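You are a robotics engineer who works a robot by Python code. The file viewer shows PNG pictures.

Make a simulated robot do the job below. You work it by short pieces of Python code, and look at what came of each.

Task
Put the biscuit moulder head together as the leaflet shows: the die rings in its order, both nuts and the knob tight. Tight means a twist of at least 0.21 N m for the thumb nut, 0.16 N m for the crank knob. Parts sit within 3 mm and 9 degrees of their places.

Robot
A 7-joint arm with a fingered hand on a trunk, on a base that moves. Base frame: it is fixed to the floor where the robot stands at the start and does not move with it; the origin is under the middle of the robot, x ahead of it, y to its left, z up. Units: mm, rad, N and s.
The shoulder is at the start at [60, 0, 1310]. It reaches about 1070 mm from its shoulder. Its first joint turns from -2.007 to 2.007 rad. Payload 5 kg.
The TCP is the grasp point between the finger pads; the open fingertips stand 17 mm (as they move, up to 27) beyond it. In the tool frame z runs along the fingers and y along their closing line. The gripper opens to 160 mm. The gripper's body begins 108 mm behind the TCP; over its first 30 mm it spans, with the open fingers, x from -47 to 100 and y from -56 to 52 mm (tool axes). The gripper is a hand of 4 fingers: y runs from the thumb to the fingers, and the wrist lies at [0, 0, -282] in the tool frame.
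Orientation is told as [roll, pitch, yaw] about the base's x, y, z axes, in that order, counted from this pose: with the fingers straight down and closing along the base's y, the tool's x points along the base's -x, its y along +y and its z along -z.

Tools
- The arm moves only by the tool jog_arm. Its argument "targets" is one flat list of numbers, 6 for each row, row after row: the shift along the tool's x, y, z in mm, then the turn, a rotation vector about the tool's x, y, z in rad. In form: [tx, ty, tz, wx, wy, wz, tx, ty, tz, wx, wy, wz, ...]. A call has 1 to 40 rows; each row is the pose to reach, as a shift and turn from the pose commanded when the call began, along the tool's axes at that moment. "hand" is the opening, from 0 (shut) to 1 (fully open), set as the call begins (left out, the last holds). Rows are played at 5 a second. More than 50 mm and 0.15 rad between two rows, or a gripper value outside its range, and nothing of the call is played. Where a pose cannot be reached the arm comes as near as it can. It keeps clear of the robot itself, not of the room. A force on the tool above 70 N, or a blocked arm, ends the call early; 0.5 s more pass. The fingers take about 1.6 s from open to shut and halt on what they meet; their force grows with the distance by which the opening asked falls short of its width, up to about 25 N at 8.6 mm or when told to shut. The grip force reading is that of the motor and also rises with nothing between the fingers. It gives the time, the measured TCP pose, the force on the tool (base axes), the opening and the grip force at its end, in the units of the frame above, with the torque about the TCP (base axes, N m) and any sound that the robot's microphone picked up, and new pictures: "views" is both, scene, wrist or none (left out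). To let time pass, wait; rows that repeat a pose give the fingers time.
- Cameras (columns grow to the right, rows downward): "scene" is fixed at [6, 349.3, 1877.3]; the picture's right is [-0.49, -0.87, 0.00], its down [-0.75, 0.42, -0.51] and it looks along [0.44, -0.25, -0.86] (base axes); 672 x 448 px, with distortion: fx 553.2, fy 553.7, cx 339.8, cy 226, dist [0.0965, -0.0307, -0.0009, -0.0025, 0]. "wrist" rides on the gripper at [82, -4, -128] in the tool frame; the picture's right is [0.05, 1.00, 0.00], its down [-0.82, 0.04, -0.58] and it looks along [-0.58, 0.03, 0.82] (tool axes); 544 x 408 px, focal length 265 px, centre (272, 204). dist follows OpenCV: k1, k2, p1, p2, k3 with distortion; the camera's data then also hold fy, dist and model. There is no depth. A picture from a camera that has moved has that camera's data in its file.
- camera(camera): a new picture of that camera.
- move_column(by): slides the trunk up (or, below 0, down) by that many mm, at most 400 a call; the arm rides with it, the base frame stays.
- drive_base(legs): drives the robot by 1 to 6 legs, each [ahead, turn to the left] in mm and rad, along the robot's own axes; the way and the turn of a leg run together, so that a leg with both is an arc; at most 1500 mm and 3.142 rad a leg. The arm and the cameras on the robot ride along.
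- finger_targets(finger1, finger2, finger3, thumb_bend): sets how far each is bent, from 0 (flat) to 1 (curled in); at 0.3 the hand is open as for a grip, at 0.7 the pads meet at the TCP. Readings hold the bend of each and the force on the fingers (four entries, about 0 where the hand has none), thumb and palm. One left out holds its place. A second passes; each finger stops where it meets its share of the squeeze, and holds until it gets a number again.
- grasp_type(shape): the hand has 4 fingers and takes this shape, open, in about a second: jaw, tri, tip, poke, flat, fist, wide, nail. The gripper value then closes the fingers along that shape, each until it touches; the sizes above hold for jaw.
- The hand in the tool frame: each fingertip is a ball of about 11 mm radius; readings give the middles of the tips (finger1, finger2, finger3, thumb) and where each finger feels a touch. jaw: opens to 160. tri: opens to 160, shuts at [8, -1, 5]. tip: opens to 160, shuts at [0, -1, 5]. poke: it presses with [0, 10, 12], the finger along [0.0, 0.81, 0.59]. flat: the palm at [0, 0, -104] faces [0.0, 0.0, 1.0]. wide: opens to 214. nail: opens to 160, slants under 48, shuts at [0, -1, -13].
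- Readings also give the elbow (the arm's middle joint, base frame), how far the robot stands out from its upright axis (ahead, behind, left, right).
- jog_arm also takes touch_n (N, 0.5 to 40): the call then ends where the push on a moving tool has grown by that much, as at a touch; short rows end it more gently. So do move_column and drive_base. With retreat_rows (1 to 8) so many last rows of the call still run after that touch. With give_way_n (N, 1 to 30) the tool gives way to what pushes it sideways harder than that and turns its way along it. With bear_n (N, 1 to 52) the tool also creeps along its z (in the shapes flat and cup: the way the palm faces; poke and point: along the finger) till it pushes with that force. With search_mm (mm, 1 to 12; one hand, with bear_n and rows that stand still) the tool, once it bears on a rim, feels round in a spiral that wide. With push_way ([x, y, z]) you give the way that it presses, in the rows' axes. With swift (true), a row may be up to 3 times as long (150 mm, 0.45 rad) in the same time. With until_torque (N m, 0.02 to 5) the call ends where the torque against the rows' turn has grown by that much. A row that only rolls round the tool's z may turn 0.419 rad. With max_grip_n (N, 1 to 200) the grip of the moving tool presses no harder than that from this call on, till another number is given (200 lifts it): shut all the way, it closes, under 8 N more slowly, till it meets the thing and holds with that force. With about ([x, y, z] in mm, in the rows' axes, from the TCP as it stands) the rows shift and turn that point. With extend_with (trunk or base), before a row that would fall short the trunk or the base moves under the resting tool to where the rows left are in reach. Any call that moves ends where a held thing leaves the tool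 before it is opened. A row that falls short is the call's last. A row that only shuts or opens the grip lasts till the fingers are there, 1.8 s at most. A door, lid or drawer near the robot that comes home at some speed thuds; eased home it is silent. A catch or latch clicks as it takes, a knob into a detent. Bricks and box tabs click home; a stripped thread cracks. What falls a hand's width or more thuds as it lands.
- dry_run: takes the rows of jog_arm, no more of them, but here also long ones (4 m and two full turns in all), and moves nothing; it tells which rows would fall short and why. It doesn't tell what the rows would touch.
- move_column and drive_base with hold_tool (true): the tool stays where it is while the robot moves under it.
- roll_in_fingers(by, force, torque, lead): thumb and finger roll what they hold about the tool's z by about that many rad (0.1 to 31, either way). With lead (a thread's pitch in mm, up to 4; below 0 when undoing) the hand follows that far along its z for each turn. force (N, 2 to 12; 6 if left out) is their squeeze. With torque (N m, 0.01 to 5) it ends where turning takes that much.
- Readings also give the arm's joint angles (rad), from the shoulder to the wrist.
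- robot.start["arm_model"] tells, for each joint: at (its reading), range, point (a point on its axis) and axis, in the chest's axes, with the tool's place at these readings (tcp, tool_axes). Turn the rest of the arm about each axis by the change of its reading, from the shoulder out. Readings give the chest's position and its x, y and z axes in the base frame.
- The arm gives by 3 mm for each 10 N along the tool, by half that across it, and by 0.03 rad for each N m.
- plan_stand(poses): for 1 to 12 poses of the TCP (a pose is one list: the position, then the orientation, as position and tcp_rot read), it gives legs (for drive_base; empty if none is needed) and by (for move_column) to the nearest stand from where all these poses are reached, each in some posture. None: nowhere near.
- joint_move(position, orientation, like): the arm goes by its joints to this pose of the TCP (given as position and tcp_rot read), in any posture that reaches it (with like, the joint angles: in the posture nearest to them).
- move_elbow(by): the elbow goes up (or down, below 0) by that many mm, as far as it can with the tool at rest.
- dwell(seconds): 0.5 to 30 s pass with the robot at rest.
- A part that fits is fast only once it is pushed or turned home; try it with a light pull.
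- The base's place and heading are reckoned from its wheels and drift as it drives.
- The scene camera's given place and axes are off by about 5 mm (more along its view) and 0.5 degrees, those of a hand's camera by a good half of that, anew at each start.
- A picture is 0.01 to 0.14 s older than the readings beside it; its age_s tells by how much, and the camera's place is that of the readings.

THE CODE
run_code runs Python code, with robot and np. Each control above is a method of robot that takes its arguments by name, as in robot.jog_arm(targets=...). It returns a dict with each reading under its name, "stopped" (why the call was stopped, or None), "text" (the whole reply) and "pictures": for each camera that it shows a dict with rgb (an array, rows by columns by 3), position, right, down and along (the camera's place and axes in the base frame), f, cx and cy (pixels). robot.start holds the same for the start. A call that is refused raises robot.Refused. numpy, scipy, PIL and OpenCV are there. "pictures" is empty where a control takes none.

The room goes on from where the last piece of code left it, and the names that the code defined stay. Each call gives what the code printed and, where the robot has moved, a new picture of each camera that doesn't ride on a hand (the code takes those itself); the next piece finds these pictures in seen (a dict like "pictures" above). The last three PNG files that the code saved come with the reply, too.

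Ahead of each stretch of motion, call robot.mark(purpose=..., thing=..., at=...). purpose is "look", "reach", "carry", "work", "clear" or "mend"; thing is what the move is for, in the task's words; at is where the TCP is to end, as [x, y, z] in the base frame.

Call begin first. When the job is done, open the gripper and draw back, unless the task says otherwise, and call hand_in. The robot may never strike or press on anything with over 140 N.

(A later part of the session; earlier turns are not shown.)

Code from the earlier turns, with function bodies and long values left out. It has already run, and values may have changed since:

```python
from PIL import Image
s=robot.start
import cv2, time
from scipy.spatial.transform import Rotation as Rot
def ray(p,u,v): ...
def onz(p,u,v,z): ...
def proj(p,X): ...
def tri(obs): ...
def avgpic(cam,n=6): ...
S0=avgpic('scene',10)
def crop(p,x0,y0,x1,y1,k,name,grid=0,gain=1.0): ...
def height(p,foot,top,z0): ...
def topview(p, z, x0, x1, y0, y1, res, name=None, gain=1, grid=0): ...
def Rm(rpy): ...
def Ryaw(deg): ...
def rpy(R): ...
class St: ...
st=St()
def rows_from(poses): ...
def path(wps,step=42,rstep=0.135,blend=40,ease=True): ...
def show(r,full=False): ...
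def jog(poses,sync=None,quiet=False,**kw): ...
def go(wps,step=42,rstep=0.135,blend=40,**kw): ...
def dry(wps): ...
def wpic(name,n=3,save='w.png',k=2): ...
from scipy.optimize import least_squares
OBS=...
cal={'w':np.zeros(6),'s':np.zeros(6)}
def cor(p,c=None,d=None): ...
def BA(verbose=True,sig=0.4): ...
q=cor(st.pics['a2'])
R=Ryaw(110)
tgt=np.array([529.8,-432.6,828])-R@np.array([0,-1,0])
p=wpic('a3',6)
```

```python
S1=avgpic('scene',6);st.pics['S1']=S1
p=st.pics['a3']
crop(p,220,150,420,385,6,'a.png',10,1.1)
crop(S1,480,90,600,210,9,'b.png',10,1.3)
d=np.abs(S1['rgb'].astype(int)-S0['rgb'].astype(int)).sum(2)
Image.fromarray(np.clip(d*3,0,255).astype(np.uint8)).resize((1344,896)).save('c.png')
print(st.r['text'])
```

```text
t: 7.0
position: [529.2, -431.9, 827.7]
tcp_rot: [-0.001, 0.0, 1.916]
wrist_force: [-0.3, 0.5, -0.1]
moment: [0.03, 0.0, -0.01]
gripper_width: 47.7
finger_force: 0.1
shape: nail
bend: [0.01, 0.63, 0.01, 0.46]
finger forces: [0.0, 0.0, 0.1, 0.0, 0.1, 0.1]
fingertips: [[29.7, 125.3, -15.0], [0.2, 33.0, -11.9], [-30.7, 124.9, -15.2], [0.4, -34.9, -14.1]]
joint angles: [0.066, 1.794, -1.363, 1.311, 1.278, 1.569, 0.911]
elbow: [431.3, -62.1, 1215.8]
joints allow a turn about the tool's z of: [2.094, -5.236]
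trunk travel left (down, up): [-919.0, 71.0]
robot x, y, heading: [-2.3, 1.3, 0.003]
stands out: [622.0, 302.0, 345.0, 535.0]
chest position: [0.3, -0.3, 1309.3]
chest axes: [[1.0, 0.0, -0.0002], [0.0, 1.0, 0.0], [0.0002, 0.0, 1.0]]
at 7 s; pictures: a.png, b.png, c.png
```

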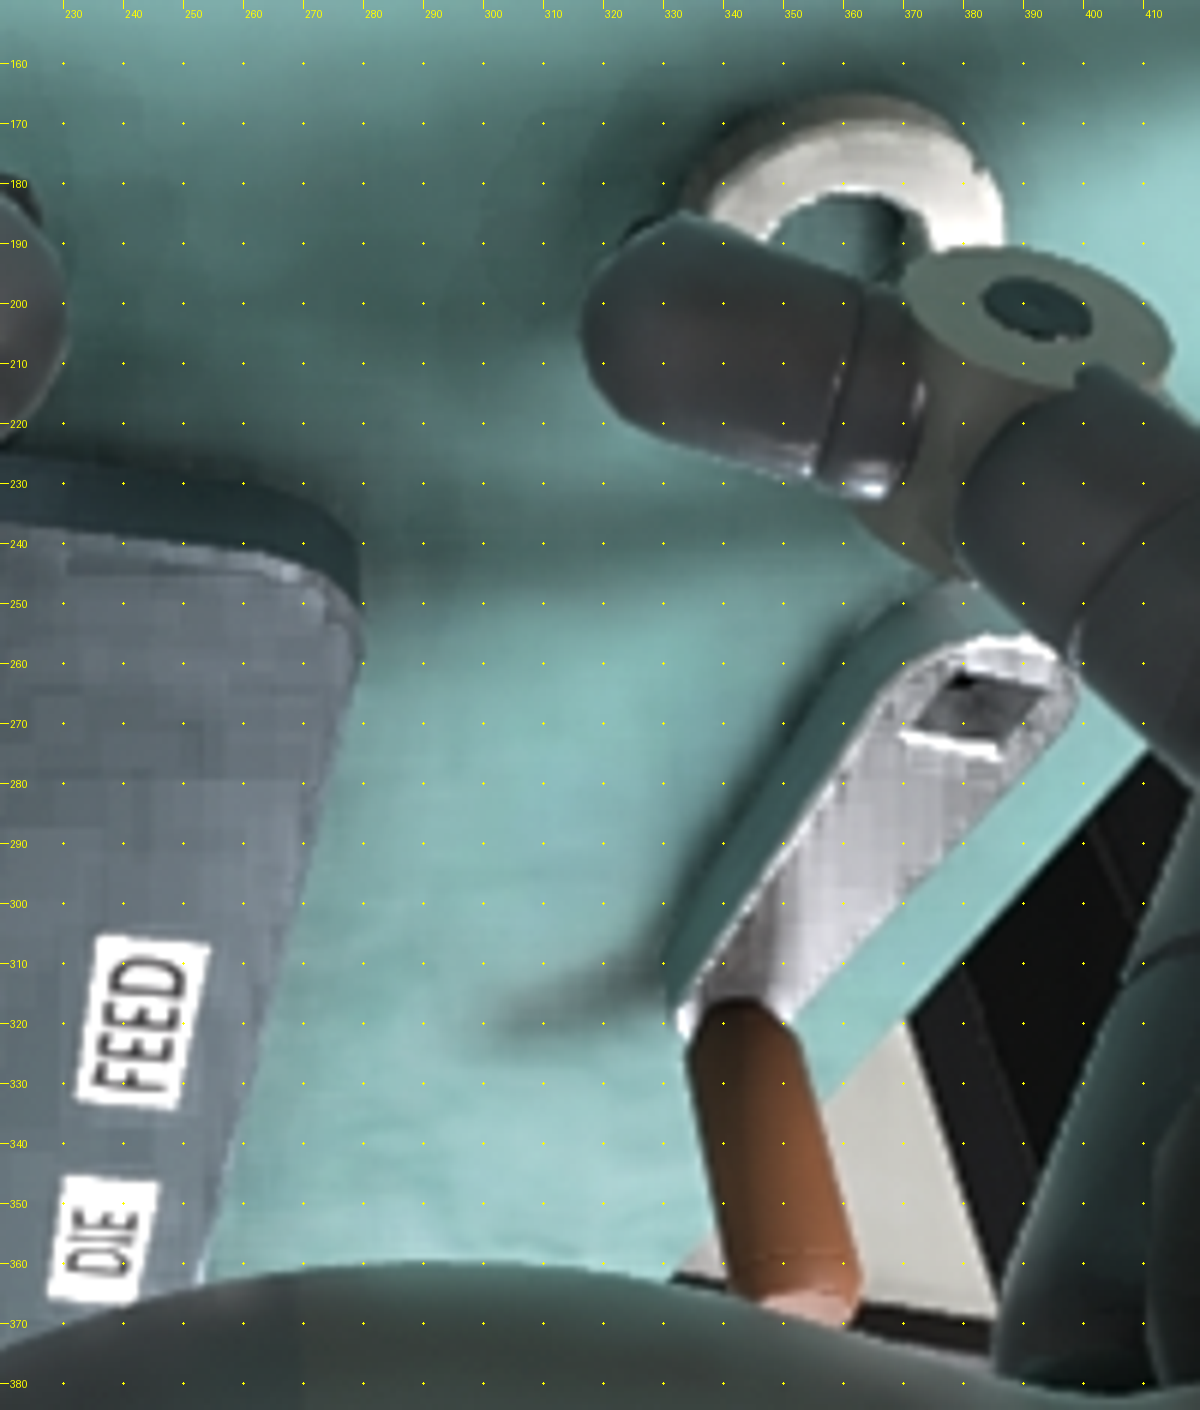

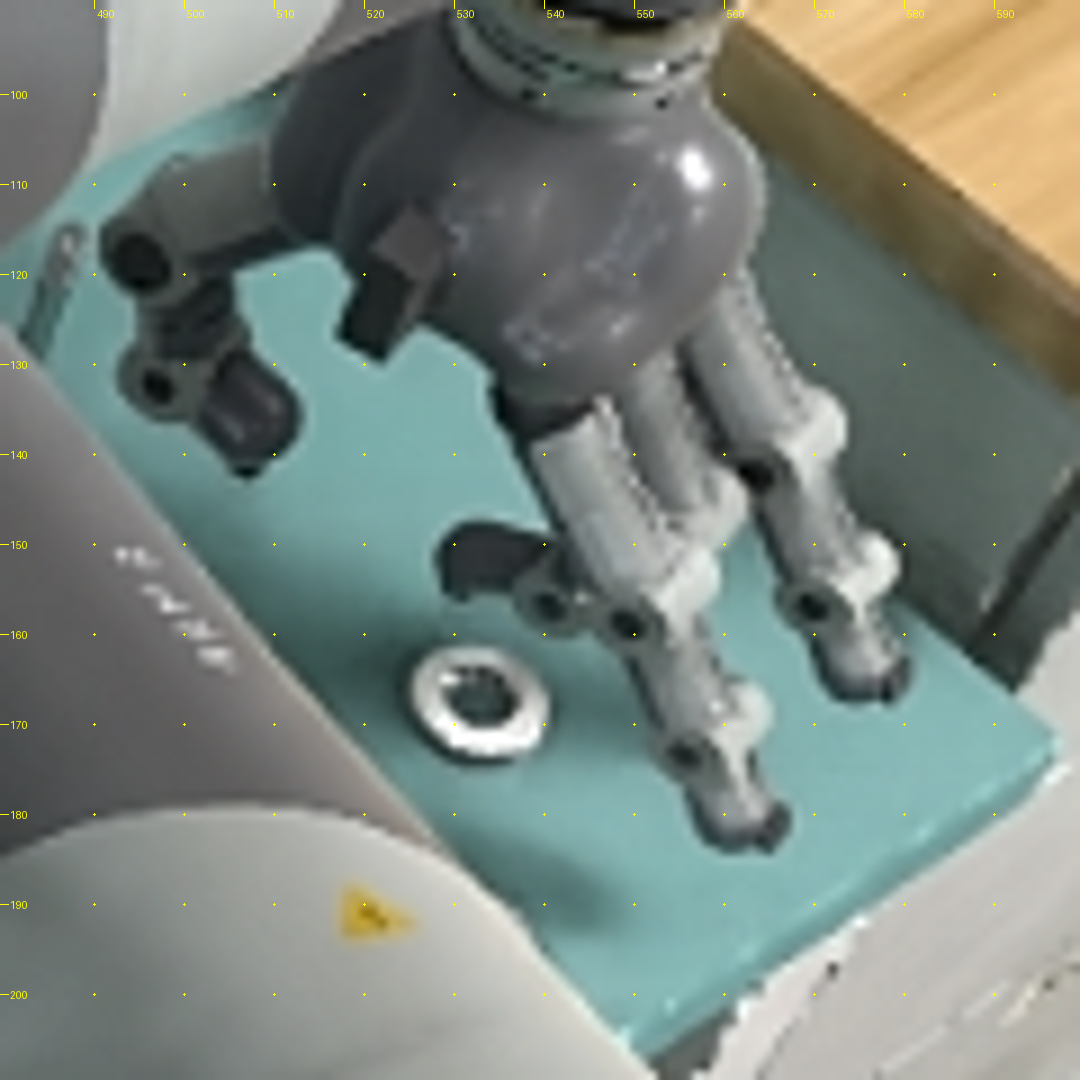

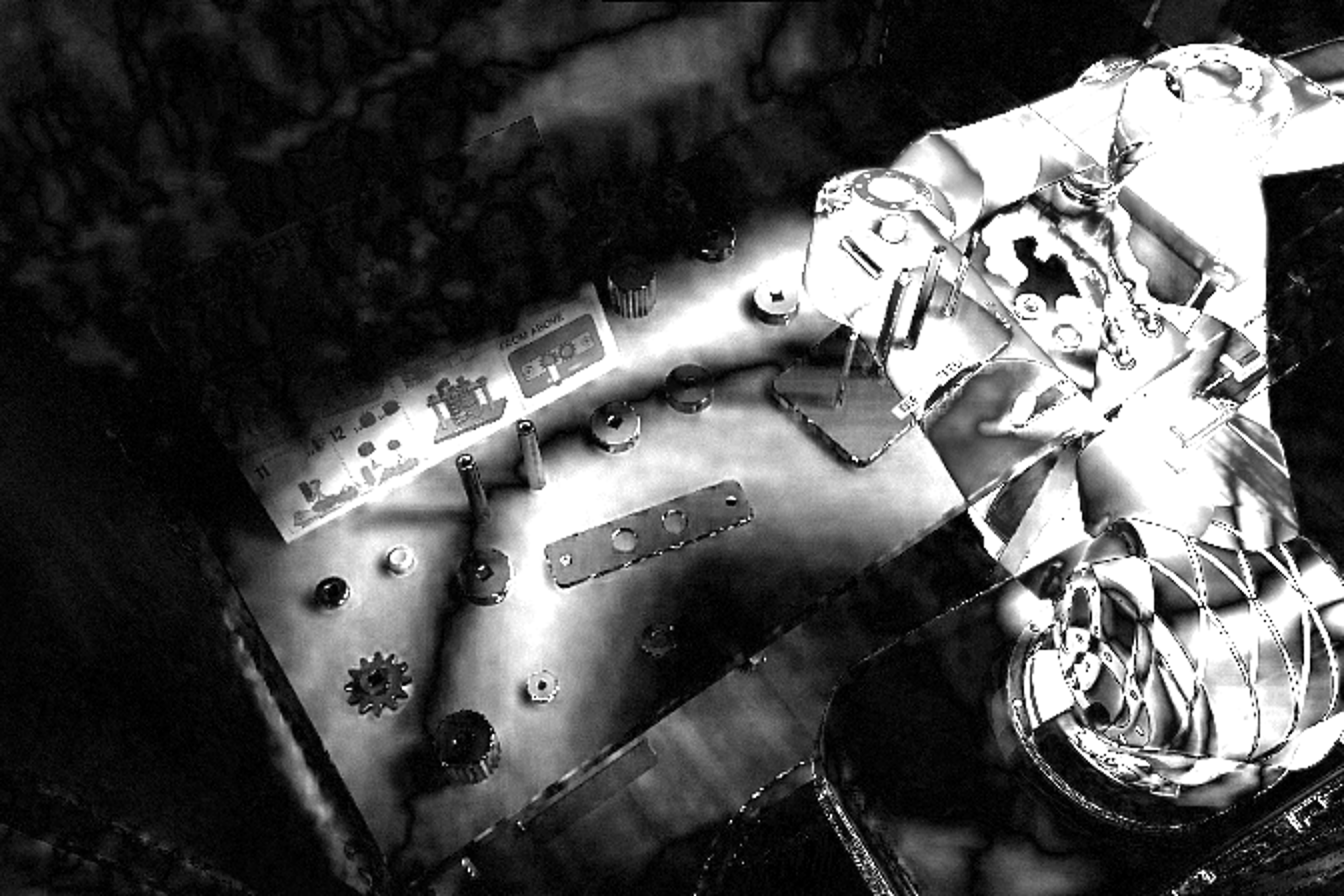

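```python
from scipy.ndimage import map_coordinates, gaussian_filter
from PIL import ImageDraw
def samp(p,X):
    uv=proj(p,X.reshape(-1,3));a=p['rgb'].astype(float)
    return np.stack([map_coordinates(a[...,c],[uv[:,1],uv[:,0]],order=3 if len(uv)<3000 else 1,mode='nearest') for c in range(3)],-1).reshape(X.shape[:-1]+(3,))
def fitcircle(p,c0,z,r0,win=2.5,angs=None,fixr=False,it=2,chan=None,sign=0):
    c=np.array(c0[:2],float);r=r0
    A=np.radians(np.arange(0,360,4) if angs is None else angs)
    for k in range(it):
        rr=r+np.arange(-win,win+1e-6,0.1)
        Xs=np.stack([c[0]+np.cos(A)[:,None]*rr,c[1]+np.sin(A)[:,None]*rr,np.full((len(A),len(rr)),z)],-1)
        v=gaussian_filter(samp(p,Xs),(0,3,0));g=np.gradient(v,axis=1)
        g=np.linalg.norm(g,axis=2) if chan is None else (g@np.array(chan))*sign
        i=g.argmax(1);w=g.max(1);ok=(i>1)&(i<len(rr)-2)&(w>0.25*np.median(w))
        E=Xs[np.arange(len(A)),i][ok][:,:2]
        f=lambda x:np.linalg.norm(E-x[:2],axis=1)-(r0 if fixr else x[2])
        sol=least_squares(f,[c[0],c[1],r],loss='cauchy',f_scale=0.25)
        c=sol.x[:2];r=r0 if fixr else sol.x[2];win=max(1.2,win*0.6)
    return c,r,float(np.mean(np.abs(f(sol.x))<0.4)*len(E)/len(A)),E
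def circ(c,r,z,n=60):
    A=np.linspace(0,2*np.pi,n+1);return np.stack([c[0]+r*np.cos(A),c[1]+r*np.sin(A),np.full(n+1,z)],1)
def sq(c,side,ang,z):
    A=np.radians(ang+45+90*np.arange(5));r=side/2**.5
    return np.stack([c[0]+r*np.cos(A),c[1]+r*np.sin(A),np.full(5,z)],1)
def overlay(p,curves,name,k=8,pad=15,gain=1.0,box=None,pts=(),flip=False):
    uv=[proj(p,c) for c in curves];al=np.vstack(uv)
    x0,y0=np.floor(al.min(0)-pad).astype(int);x1,y1=np.ceil(al.max(0)+pad).astype(int)
    if box: x0,y0,x1,y1=box
    k=int(min(k,max(1,1400//max(x1-x0,y1-y0))))
    im=crop(p,int(x0),int(y0),int(x1),int(y1),k,name,10,gain);d=ImageDraw.Draw(im)
    for u in uv: d.line([tuple((q-[x0,y0]+0.5)*k) for q in u],fill=(255,0,255),width=1)
    for X in pts:
        for q in proj(p,X):
            q=(q-[x0,y0]+0.5)*k;d.ellipse([q[0]-1.5,q[1]-1.5,q[0]+1.5,q[1]+1.5],fill=(0,255,0))
    im.save(name);return im
OBS['a3']={'F1':(235.7,305),'F2':(254.7,306.8),'F3':(249,334.3),'F4':(232,332.8),'D1':(230.2,345.2),'D2':(246,346.4),'D4':(227.3,365.8),'crankhole':(382.3,268.3)}
X=BA(False);print(cal['w'].round(4),X['F1'],X['washerR'])
q=cor(st.pics['a2']);print('old',fitcircle(q,X['washerR'],X['washerR'][2],18.5)[:3],fitcircle(q,X['washerR'],X['washerR'][2],9)[:3])
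q=cor(st.pics['a3']);c0=onz(cor(S1),532.8,167,X['washerR'][2]);print(c0)
z=X['washerR'][2]
c,r_,ok,E=fitcircle(q,c0,z,9.3,angs=np.arange(215,365,3),fixr=True);print(c,r_,ok)
overlay(q,[circ(c,9.3,z),circ(c,18,z),circ(c,18,z-5)],'a.png')
```

```text
[-0.6867 -0.3353 -0.8726  0.0017 -0.0028  0.0035] [ 510.72040337 -307.35311577  817.00458502] [ 530.46226818 -432.84935657  806.47577546]
old (array([ 529.81445196, -432.66014176]), np.float64(17.762540606087292), 0.8222222222222222) (array([ 529.74903459, -432.4627358 ]), np.float64(9.178290052190967), 0.7888888888888889)
[ 475.27727007 -441.89670247  806.47577546]
[ 477.54130836 -442.55423414] 9.3 0.38
at 7 s; pictures: a.png
```

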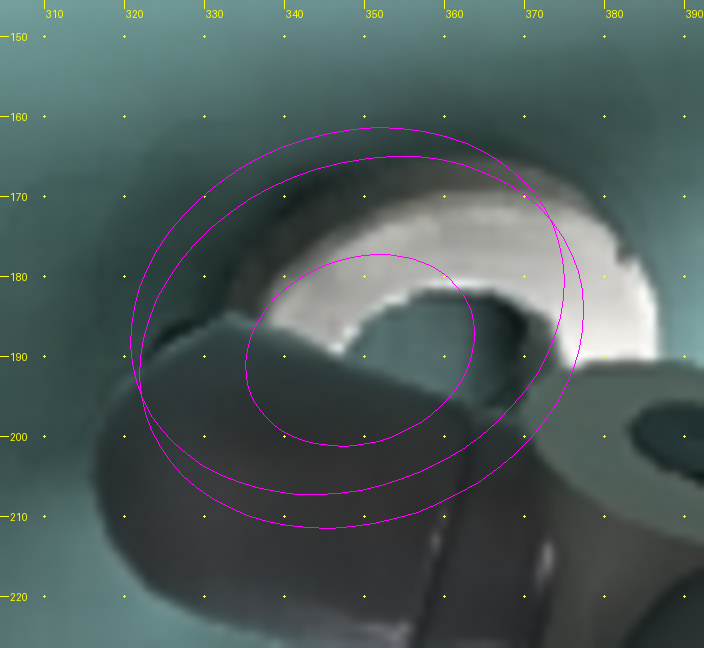

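```python
S1=avgpic('scene',4);p=wpic('a3b',4,save=None)
q=cor(p)
c0=onz(q,360.5,192.5,z);print(c0)
print(tri([(cor(S1),532.8,167),(q,360.5,192.5)]))
c,r_,ok,E=fitcircle(q,c0,z,9.3,angs=np.arange(215,365,3),fixr=True);print(c,r_,ok)
overlay(q,[circ(c,9.3,z),circ(c,18,z),circ(c,18,z-5)],'a.png')
overlay(cor(S1),[circ(c,9.3,z),circ(c,18,z),circ(c,18,z-5)],'b.png',k=16)
print(st.pics['a3']['position'],p['position'],S1['position'],S0['position'])
```

```text
[ 469.56875363 -443.46263282  806.47577546]
(array([ 472.78448418, -442.67667127,  808.16021597]), [2.6204980853118016, 2.6204980853118336])
[ 469.44261012 -442.61067513] 9.3 0.88
[ 559.  -508.7  954.3] [ 559.  -508.7  954.3] [   6.   349.3 1877.3] [   6.   349.3 1877.3]
at 7 s; pictures: a.png, b.png
```

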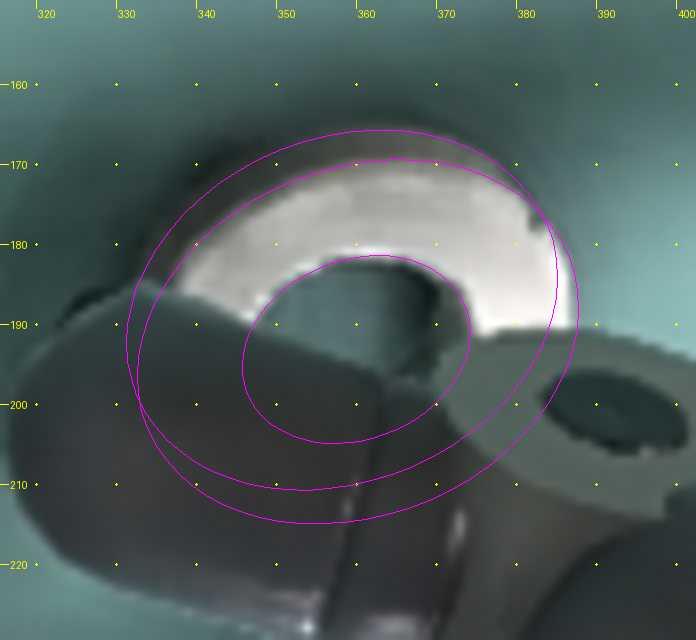

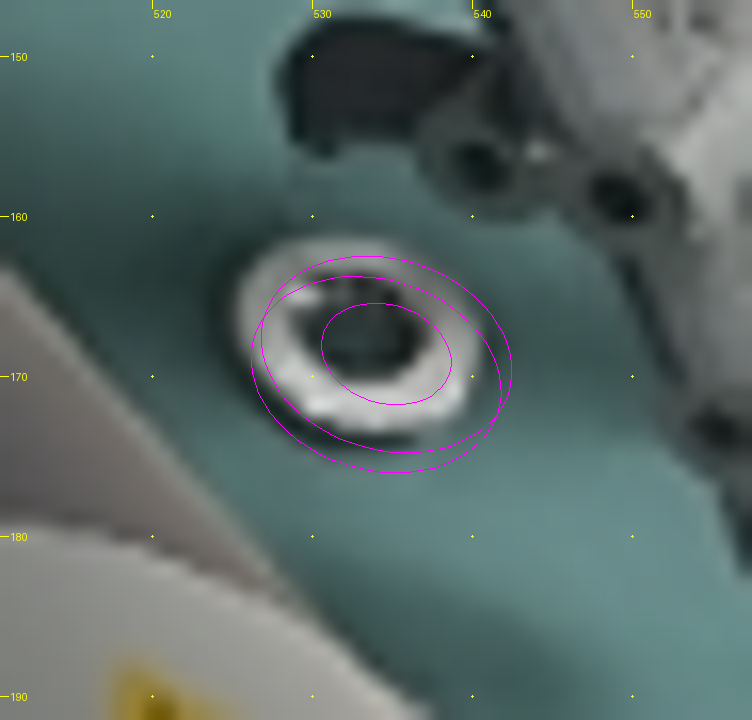

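```python
X=BA()
g=lambda p,b:cv2.cvtColor(p['rgb'],cv2.COLOR_RGB2GRAY)[b[1]:b[3],b[0]:b[2]].astype(np.float32)
for b in [(80,70,260,160),(150,290,300,400),(385,180,440,235)]: print(cv2.phaseCorrelate(g(S0,b),g(S1,b)))
for k in ('a1','a2','a3'):
    p=st.pics[k]; print(k,p['R'].T@(p['position']-p['tcp']),(p['R'].T@np.stack([p['right'],p['down'],p['along']],1)).T.round(4).tolist())
p=st.pics['a3b']
overlay(cor(S1),[np.array([p['tcp']+p['R']@t]) for t in p['tips']],'b.png',k=12,pts=[np.array([p['tcp']+p['R']@t for t in p['tips']])],gain=1.3)
```

```text
w [-0.6868 -0.3354 -0.8726  0.0017 -0.0028  0.0035] [1.3378 1.8392 2.1089 0.0027 0.003  0.0028]
s [ 9.8860e-01  2.2131e+00  1.1123e+00  9.0000e-04  6.0000e-04 -2.3000e-03]
D1 [ 494.6 -238.9  816.6] [1.  1.1 2.7]
D2 [ 478.7 -243.2  816.8] [1.  1.1 2.7]
D3 [ 468.1 -198.6  817.6] [1.1 1.1 2.8]
D4 [ 484.1 -194.4  816.9] [1.1 1.2 2.7]
F1 [ 510.7 -307.4  817. ] [0.9 1.1 2.7]
F2 [ 494.5 -311.   816.9] [0.9 1.  2.7]
F3 [ 483.8 -266.5  817.1] [1.  1.1 2.7]
F4 [ 500.1 -262.3  816.8] [1.  1.1 2.7]
blue [ 806.8 -148.7  819.4] [1.8 2.  3.3]
crankhole [ 414.5 -390.   810.1] [0.9 0.8 2.6]
dietip [ 534.8 -211.8  996. ] [1.1 1.4 2.6]
feed [ 549.7 -268.2  981.9] [1.1 1.3 2.6]
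gearA [ 809.4 -321.7  817.9] [2.  2.  3.3]
green [ 685.3 -166.8  820. ] [1.5 1.7 3.1]
handle [ 406.9 -316.4  853.7] [1.  1.  2.6]
knob [ 711.5 -359.1  817.1] [1.2 1.6 3. ]
pink [621.9  86.7 819.2] [2.  1.9 3.3]
red [626.5 -13.3 819.2] [1.7 1.8 3.2]
rollA [778.9 -19.8 852.7] [2.  2.1 3.3]
sL [ 520.4 -148.   959.3] [1.2 1.4 2.7]
sR [ 564.3 -331.9  959.5] [1.  1.2 2.5]
washerL [376.1 164.2 804.9] [2.  1.8 3.2]
washerR [ 530.5 -432.8  806.5] [1.  1.  2.8]
yellow [524.5 289.4 815.9] [2.5 2.2 3.5]
S0 rms 0.16 {}
W0 rms 0.12 {}
a1 rms 0.2 {}
a2 rms 0.24 {}
a3 rms 0.1 {}
((0.0021499677805110196, -0.010538187630153573), 0.9927806615755882)
((0.04558984600342342, -0.09000083817608129), 0.8331392886903551)
((0.14617583318483796, -0.08234426128376526), 0.9386864675415887)
a1 [  82.47679302   -5.11680806 -127.62717927] [[0.0506, 0.9988, 0.0007], [-0.8147, 0.0417, -0.5785], [-0.5777, 0.0287, 0.8157]]
a2 [  81.78032093   -4.72492633 -127.19533867] [[0.0519, 0.9987, -0.0014], [-0.8154, 0.0416, -0.5774], [-0.5765, 0.031, 0.8165]]
a3 [  82.35327575   -2.18036951 -126.59788293] [[0.0517, 0.9986, 0.0014], [-0.8148, 0.0431, -0.5781], [-0.5773, 0.0288, 0.816]]
at 7 s; pictures: b.png
```

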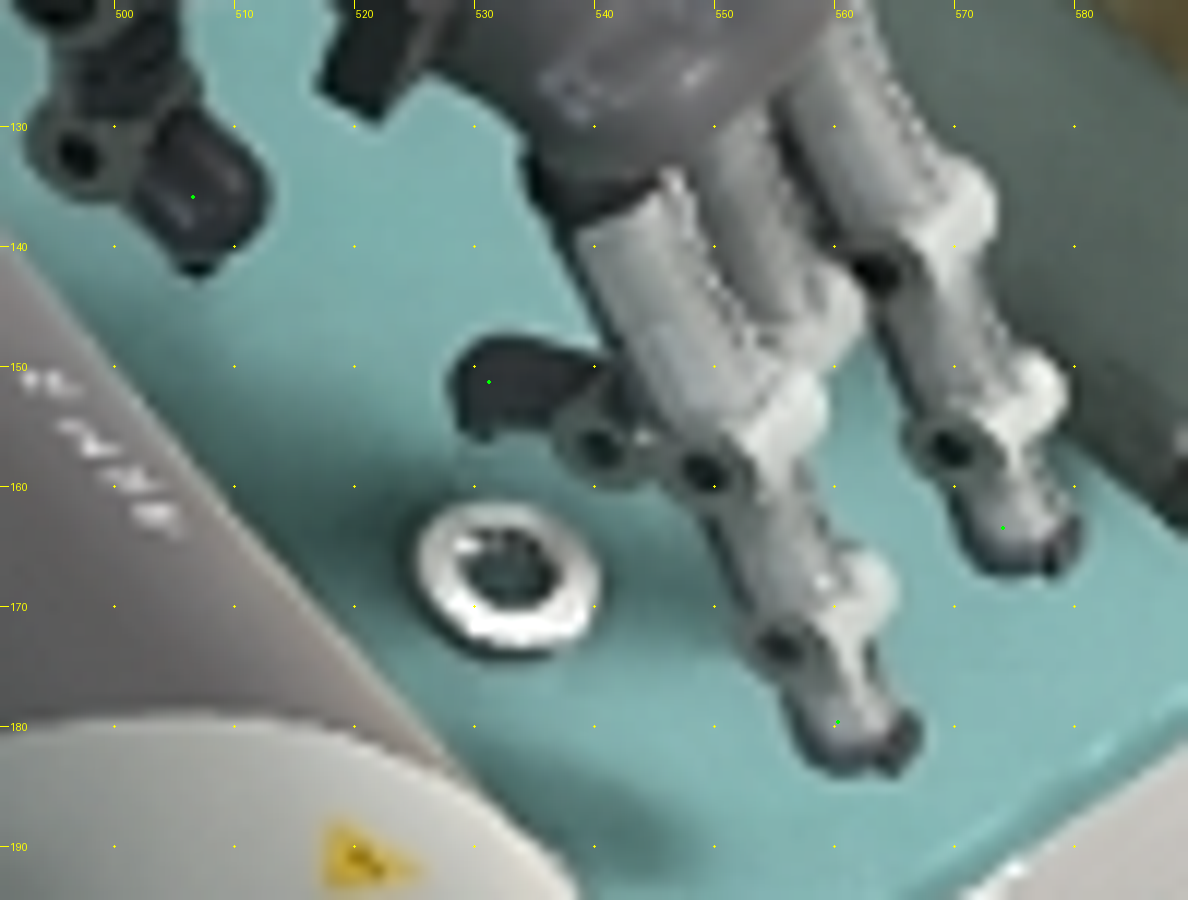

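```python
st.pics['W0']['cp']=np.array(s['position']);st.pics['W0']['cR']=Rm([0,0,0.0015])
for k,cp,y in [('a1',[440,-460,1075],70),('a2',[531,-431,930],110),('a3',tgt,110),('a3b',tgt,110)]:
    st.pics[k]['cp']=np.array(cp,float);st.pics[k]['cR']=Ryaw(y)
for k in ('W0','a1','a2','a3'):
    p=st.pics[k]; print(k,'cam in cmd',(p['cR'].T@(p['position']-p['cp'])).round(1),'cam in read',(p['R'].T@(p['position']-p['tcp'])).round(1),'read-cmd',(p['tcp']-p['cp']).round(1),'camtcp-cmd',(p['position']-p['cR']@[82,-4,-128]-p['cp']).round(1))
OBS['a3']['w2']=tuple(proj(cor(st.pics['a3b']),[c[0],c[1],z])[0]);OBS['S1']={'w2':(532.8,167)};st.pics['S1']=S1
DD={}
def BA(verbose=True,sig=0.3,sp=1.0,sr=0.0015):
    names=sorted({n for o in OBS.values() for n in o if sum(n in oo for oo in OBS.values())>1})
    wp=[k for k in OBS if 'dist' not in st.pics[k]]
    X0=[tri([(cor(st.pics[k]),*o[n]) for k,o in OBS.items() if n in o])[0] for n in names]
    x0=np.r_[cal['w'],cal['s'],np.zeros(6*len(wp)),np.ravel(X0)]
    def res(x,detail=False):
        X=dict(zip(names,x[12+6*len(wp):].reshape(-1,3)));out=[];det={}
        for k,o in OBS.items():
            p=st.pics[k]
            q=cor(p,x[6:12]) if 'dist' in p else cor(p,x[:6],x[12+6*wp.index(k):18+6*wp.index(k)])
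            ns=[n for n in o if n in X]
            if not ns: continue
            e=proj(q,[X[n] for n in ns])-np.array([o[n] for n in ns]);out.append(e.ravel()/sig);det[k]=dict(zip(ns,e.round(1).tolist()))
        out+=[x[:3]/2.5,x[3:6]/0.005,x[6:9]/5,x[9:12]/0.009,x[12:12+6*len(wp)]/np.tile([sp]*3+[sr]*3,len(wp))]
        return (X,det) if detail else np.concatenate(out)
    sol=least_squares(res,x0,loss='soft_l1',f_scale=1.5,x_scale='jac')
    cal['w']=sol.x[:6];cal['s']=sol.x[6:12]
    for i,k in enumerate(wp): DD[k]=sol.x[12+6*i:18+6*i]
    X,det=res(sol.x,True);C=np.linalg.inv(sol.jac.T@sol.jac);sd=np.sqrt(np.diag(C))
    if verbose:
        print('w',cal['w'].round(4),sd[:6].round(4));print('s',cal['s'].round(4))
        print({n:X[n].round(1).tolist() for n in names})
        for k in det: print(k,'rms',np.sqrt(np.mean(np.square(list(det[k].values())))).round(2),{n:e for n,e in det[k].items() if max(map(abs,e))>0.8},DD[k].round(4) if k in DD else '')
    return X
np.set_printoptions(suppress=True,linewidth=160)
X=BA()
```

```text
W0 cam in cmd [  80.9   -5.4 -127.4] cam in read [  80.9   -5.3 -127.4] read-cmd [0. 0. 0.] camtcp-cmd [ 1.1 -1.4 -0.6]
a1 cam in cmd [  82.9   -5.7 -126.4] cam in read [  82.5   -5.1 -127.6] read-cmd [-0.3 -0.4 -1.2] camtcp-cmd [ 1.3 -1.5 -1.6]
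a2 cam in cmd [  81.7   -2.4 -127. ] cam in read [  81.8   -4.7 -127.2] read-cmd [-1.8 -0.6 -0.2] camtcp-cmd [-1.6 -0.3 -1. ]
a3 cam in cmd [  81.5   -2.4 -126.3] cam in read [  82.4   -2.2 -126.6] read-cmd [ 0.3  1.  -0.3] camtcp-cmd [-1.7 -0.1 -1.7]
w [-1.2876  0.1351 -0.5943  0.0011 -0.0011  0.0024] [1.4529 1.9488 2.0888 0.0026 0.003  0.0032]
s [-0.6903  2.5658  1.1765  0.0011  0.002  -0.0029]
{'D1': [494.4, -238.6, 817.2], 'D2': [478.6, -242.9, 817.4], 'D3': [467.9, -198.4, 818.1], 'D4': [483.9, -194.3, 817.5], 'F1': [510.7, -307.1, 817.6], 'F2': [494.5, -310.7, 817.5], 'F3': [483.7, -266.2, 817.7], 'F4': [499.9, -262.0, 817.4], 'blue': [806.2, -148.4, 820.0], 'crankhole': [414.6, -389.6, 810.7], 'dietip': [534.8, -211.4, 996.4], 'feed': [549.7, -267.9, 982.3], 'gearA': [808.5, -321.0, 819.2], 'green': [684.9, -166.5, 820.6], 'handle': [407.0, -316.1, 854.0], 'knob': [710.7, -358.5, 818.2], 'pink': [621.3, 87.0, 819.9], 'red': [626.1, -13.0, 819.9], 'rollA': [778.3, -19.5, 853.3], 'sL': [520.3, -147.6, 959.7], 'sR': [564.4, -331.7, 959.8], 'w2': [471.3, -443.3, 810.2], 'washerL': [375.6, 164.5, 805.9], 'washerR': [530.6, -432.3, 807.1], 'yellow': [523.8, 289.6, 816.8]}
S0 rms 0.16 {} 
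W0 rms 0.13 {} [ 0.1249 -0.0614 -0.0268 -0.0001  0.      0.0003]
a1 rms 0.19 {} [-0.2814 -0.3205  0.3165  0.0003  0.0007 -0.0011]
a2 rms 0.23 {} [ 0.4624  0.2034 -0.543   0.0001 -0.0009  0.0004]
a3 rms 0.08 {} [-0.2546  0.1203  0.3245 -0.0001  0.0002  0.0001]
S1 rms 1.42 {'w2': [2.0, 0.1]}
at 7 s; pictures: none, as the robot has not moved
```

```python
r=robot.dwell(seconds=1.0);st.r=r;show(r)
def wpic(name,n=3,save='w.png',k=2):
    p=avgpic('wrist',n); p['tcp']=np.array(st.r['position'],float); p['R']=Rm(st.r['tcp_rot']); p['tips']=np.array(st.r['fingertips']); p['cp']=st.p.copy();p['cR']=st.R.copy(); st.pics[name]=p
    if save: Image.fromarray(p['rgb']).resize((544*k,408*k),Image.BICUBIC).save(save)
    return p
S1=avgpic('scene',4);p=wpic('a3c',4)
overlay(cor(S1),[circ(c,9.3,z),circ(c,18,z),circ(c,18,z-5)],'b.png',k=16,pad=25)
print(p['position'],S1['age_s'],p['age_s'])
```

```text
t 8.1 pos [529.2, -432.2, 827.4] rpy(deg) [ -0.1   0.1 109.8] F [-0.2, 0.1, 0.1] M [-0.01, -0.03, -0.04] w 47.7 gf 0.1 stop None
   mean force: [-0.16, -0.08, -0.09]
[ 558.9 -508.9  953.9] 0.079 0.029
at 8 s; pictures: scene, w.png, b.png
```

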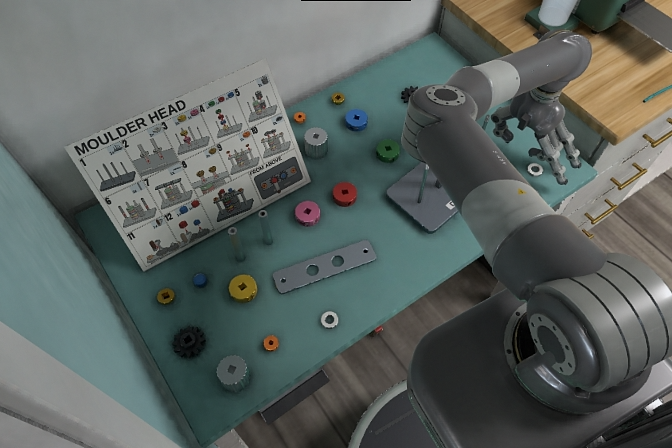

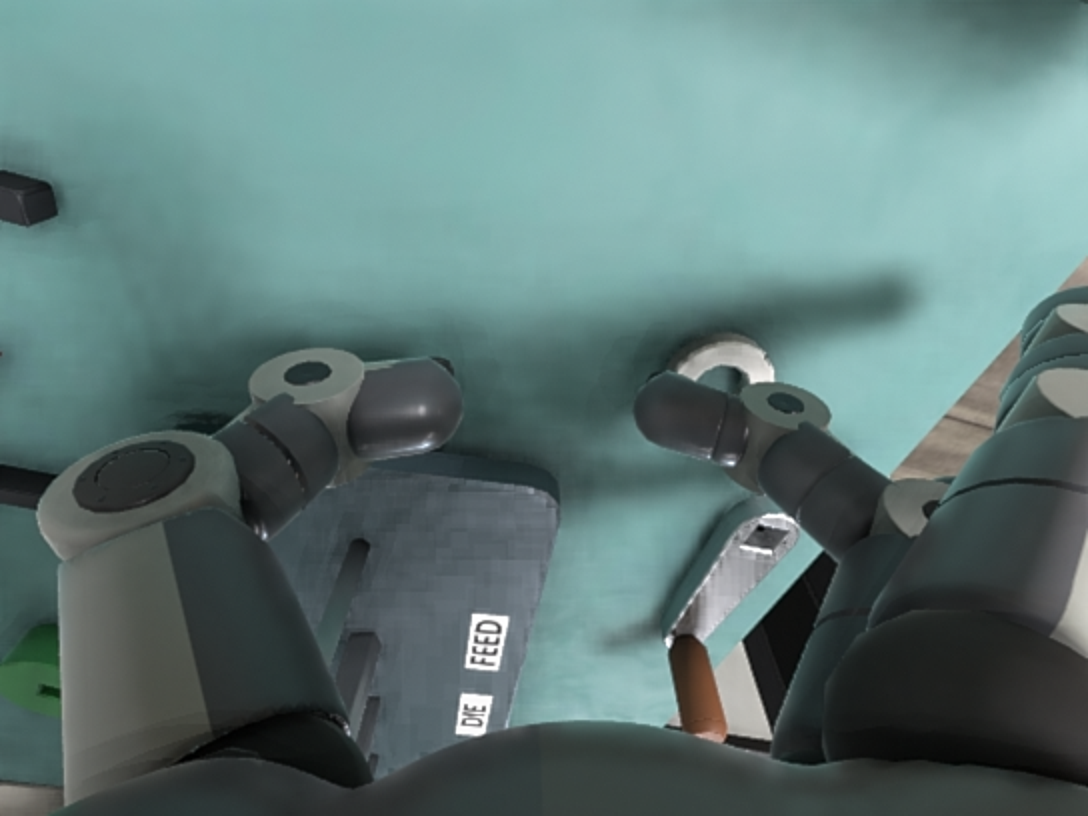

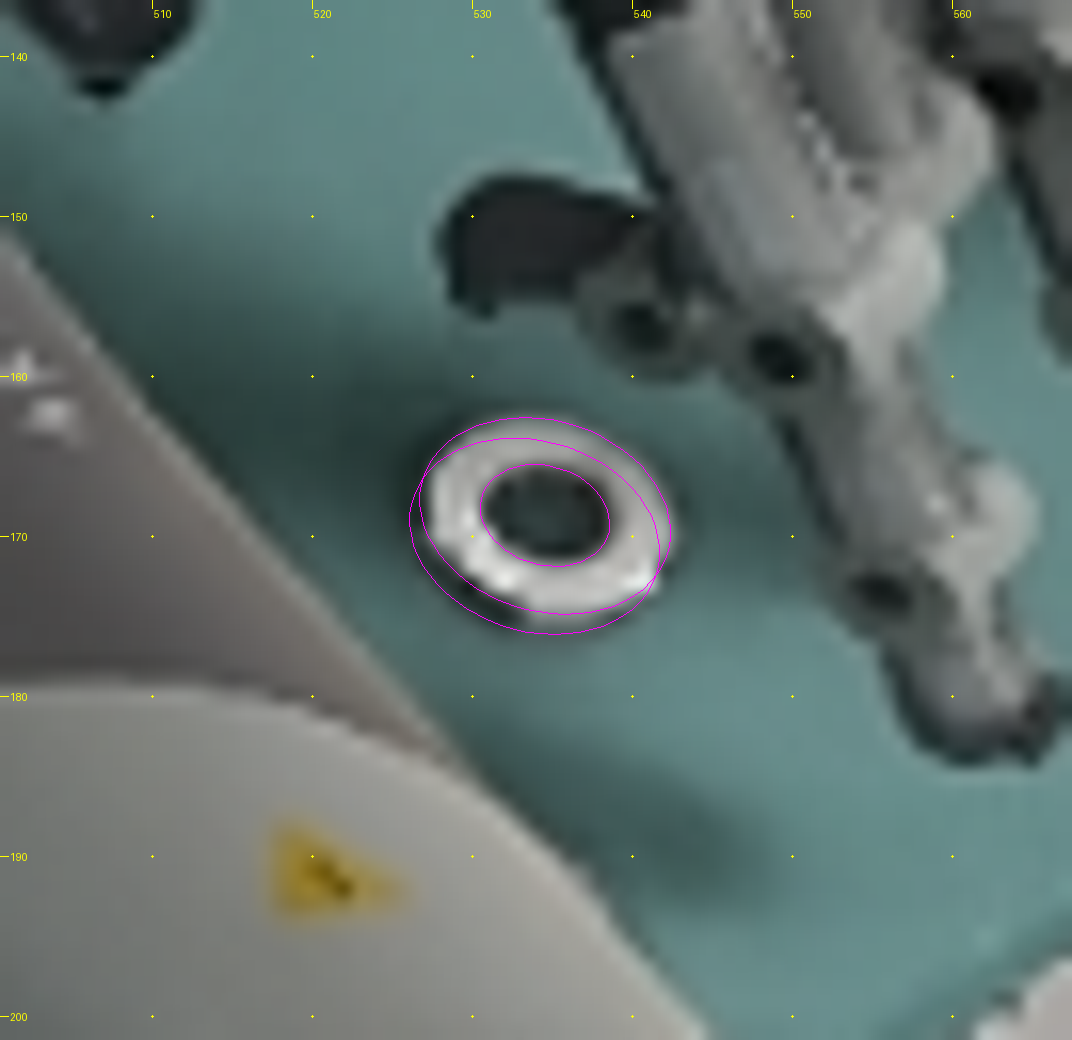

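```python
del OBS['S1'];del OBS['a3']['w2'];X=BA(False)
q=cor(st.pics['a3c']);z=X['washerR'][2]
c,r_,ok,E=fitcircle(q,c,z,9.3,angs=np.arange(215,365,3),fixr=True);print(c,ok,z)
R=Ryaw(110);tgt=np.array([c[0],c[1],812])-R@np.array([0,-1,0])
robot.mark(purpose='reach',thing='washer (right)',at=[float(tgt[0]),float(tgt[1]),804])
r=go([(tgt+[0,0,16],R),(tgt,R)],step=25,blend=12)
p=wpic('a4',4)
```

```text
[ 469.3013611  -442.15846185] 0.96 806.2415311648894
t 9.4 pos [466.6, -442.0, 811.8] rpy(deg) [ -0.2   0.1 109.8] F [0.3, 0.4, -0.3] M [0.02, 0.0, 0.01] w 47.7 gf 0.0 stop None
   joints allow a turn about the tool's z of: [2.269, -5.236]
at 9 s; pictures: scene, w.png
```

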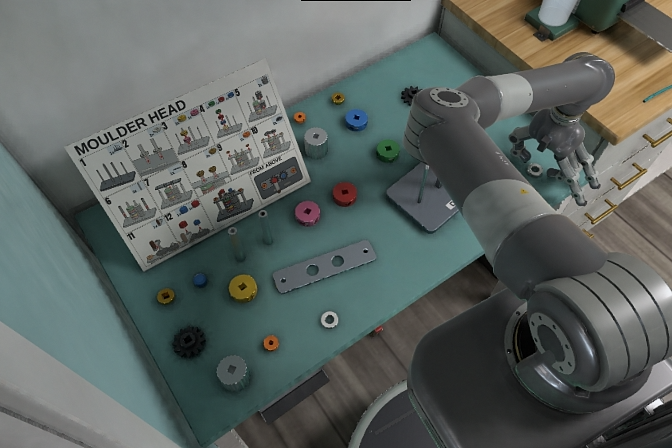

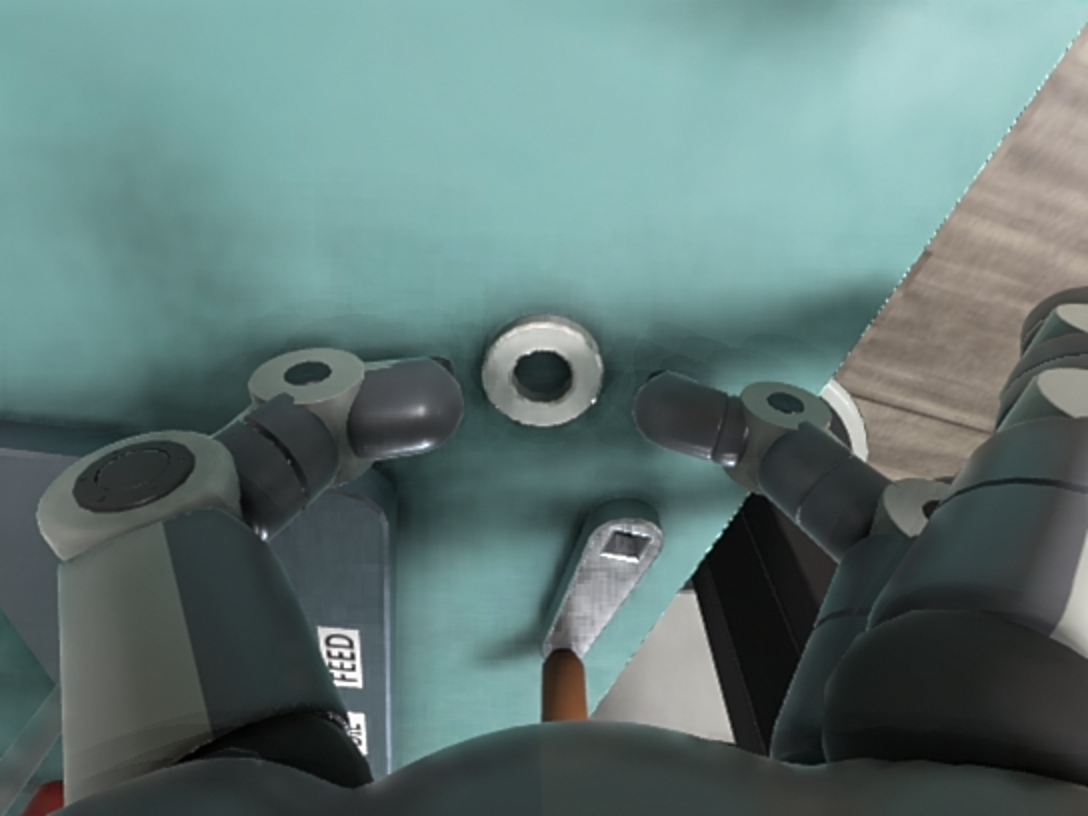

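```python
MOUNT=np.array([82,-4,-127.7])
def ctcp(p): return np.array(p['position'])-p['R']@MOUNT
p=st.pics['a4'];q=cor(p)
c,r_,ok,E=fitcircle(q,c,z,9.3);print(c,r_,ok,'tcp',ctcp(p),'in tool',p['R'].T@(np.r_[c,z]-ctcp(p)))
d=np.r_[c-(ctcp(p)+p['R']@[0,-1,0])[:2],0];print(d)
p0=st.p+d
r=jog([(p0+[0,0,-k],st.R) for k in (3,6,8,10,12,14,16)],touch_n=2.5)
p=wpic('a5',3);print(ctcp(p),r['fingertips'],r['finger forces'])
```

```text
[ 469.85858766 -441.68924115] 9.038448804088464 0.9888888888888889 tcp [ 468.2351333  -442.40188242  811.4248302 ] in tool [-0.13160843 -1.75327361  5.18832934]
[0.68245407 0.37424881 0.        ]
t 11.5 pos [468.9, -442.3, 799.0] rpy(deg) [ -0.1   0.1 109.8] F [-0.7, 0.2, 1.8] M [-0.01, 0.07, 0.01] w 43.8 gf 0.1 stop stopped in row 7: the force on the tool changed by as much as was asked; the commanded pose now lies on the row's line, as far along as the tool got
   touch: [-, [-0.9, 27.8, -1.5], -, -] | joints allow a turn about the tool's z of: [2.094, -5.236] | stopped in row 7: the force on the tool changed by as much as was asked; the commanded pose now lies on the row's line, as far along as the tool got
[ 468.59478063 -442.98829793  798.73231937] [[29.7, 125.3, -15.0], [0.2, 33.0, -11.9], [-30.7, 124.9, -15.2], [0.4, -34.9, -14.1]] [0.1, 1.8, 0.0, 0.1, 0.0, 0.1]
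at 12 s; pictures: scene, w.png
```

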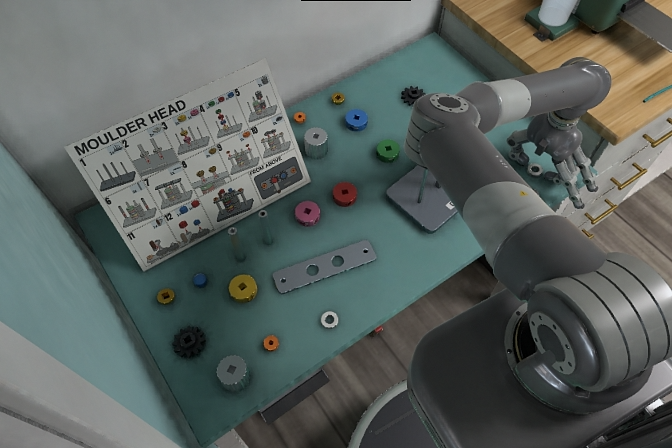

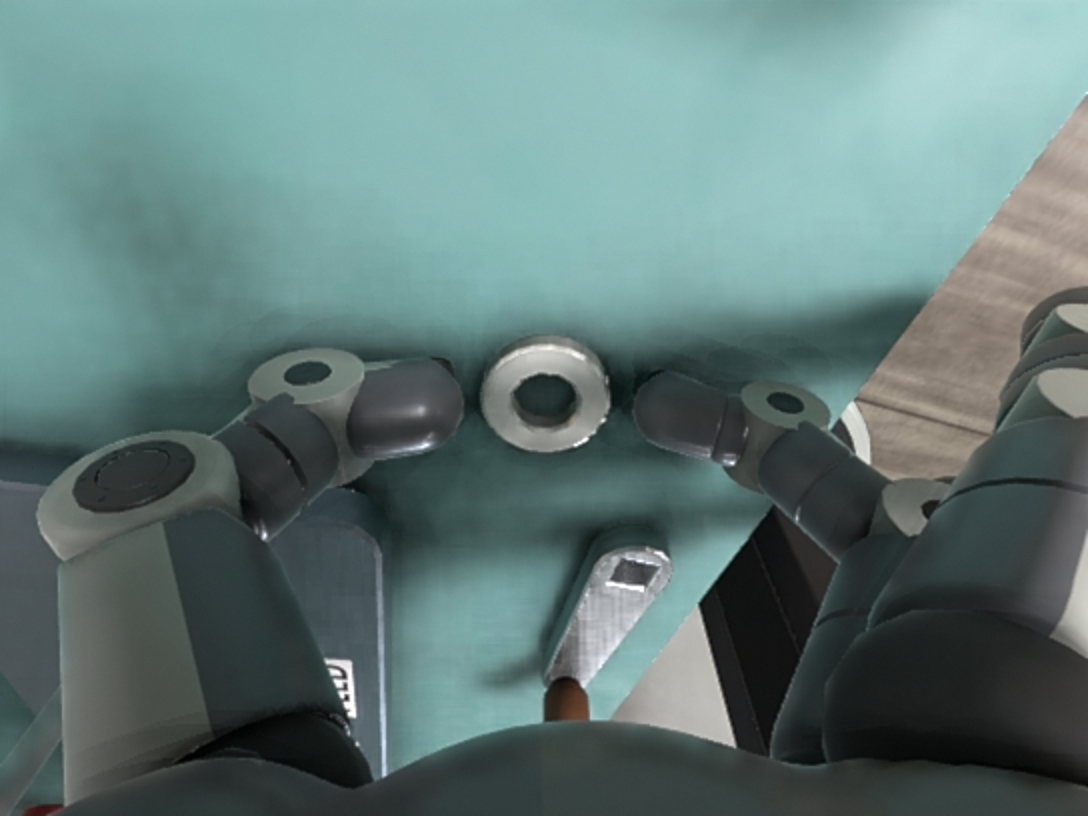

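```python
ZT=800.3
r=jog([(st.p,st.R)]*3,hand=0,max_grip_n=6,bear_n=3)
print(r['fingertips'],r['finger forces'])
robot.mark(purpose='carry',thing='washer (right)',at=[550,-268,990])
p0=st.p.copy()
r=jog([(p0+[0,0,k],st.R) for k in (6,14,22,32)],max_grip_n=10)
p=wpic('a6',4);print(ctcp(p),r['fingertips'],r['finger forces'])
```

```text
t 13.7 pos [467.5, -442.5, 797.7] rpy(deg) [ -0.1   0.1 109.6] F [-1.8, -0.2, 2.0] M [-0.03, 0.05, -0.04] w 30.0 gf 4.2 stop None
   mean force: [-1.36, -0.21, 3.21] | touch: [[31.9, 99.3, -1.2], [0.0, 15.5, -9.3], -, [0.0, -19.0, -9.3]] | joints allow a turn about the tool's z of: [2.094, -5.236]
[[29.3, 108.0, -3.3], [0.2, 24.0, -11.3], [-30.0, 104.4, -0.8], [0.2, -28.0, -14.8]] [2.0, 3.5, 0.1, 0.0, 4.0, 0.1]
t 15.0 pos [468.9, -441.7, 829.1] rpy(deg) [ -0.2   0.1 109.9] F [-1.0, -0.5, -0.2] M [0.02, 0.01, 0.0] w 26.5 gf 9.8 stop None
   touch: [-, [-0.3, 15.3, -1.9], -, [-3.3, -17.7, -1.5]] | joints allow a turn about the tool's z of: [2.269, -5.236]
[ 468.6837993 -441.5641635  827.9248302] [[29.4, 98.8, 2.2], [-1.3, 23.0, -12.1], [-29.9, 98.9, 1.4], [0.2, -26.3, -13.7]] [0.1, 8.1, 0.0, 0.0, 7.9, 0.1]
at 15 s; pictures: scene, w.png
```

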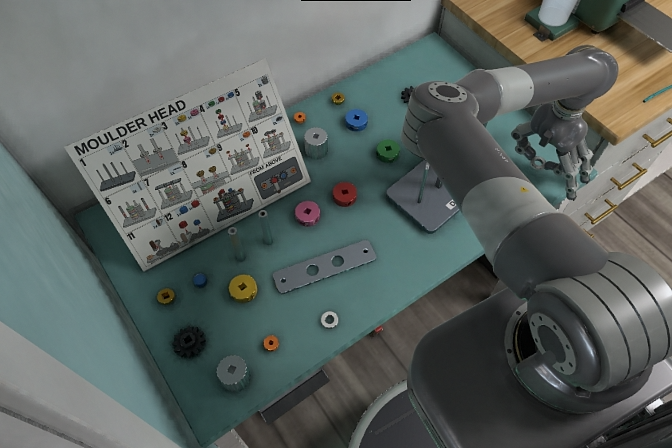

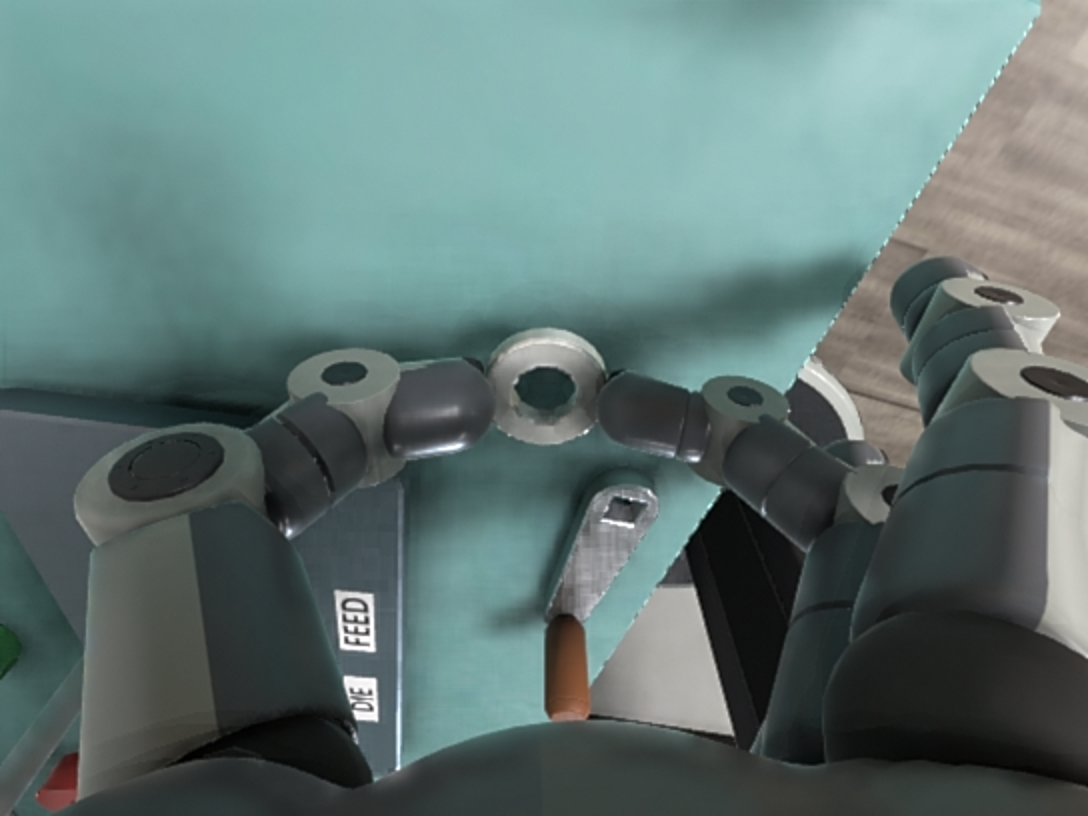

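```python
r=go([([480,-430,985],Ryaw(106)),([535,-330,1012],Ryaw(103))],blend=60)
p=wpic('a7',8)
crop(p,140,150,320,365,7,'a.png',10,1.2)
```

```text
t 17.0 pos [535.0, -329.1, 1010.2] rpy(deg) [ -0.2   0.2 103.1] F [0.4, 0.0, 0.4] M [0.02, -0.01, 0.02] w 26.2 gf 9.9 stop None
   touch: [-, [0.5, 17.4, -2.4], -, [-3.1, -17.9, -2.7]] | joints allow a turn about the tool's z of: [2.443, -5.585]
at 17 s; pictures: scene, w.png, a.png
```

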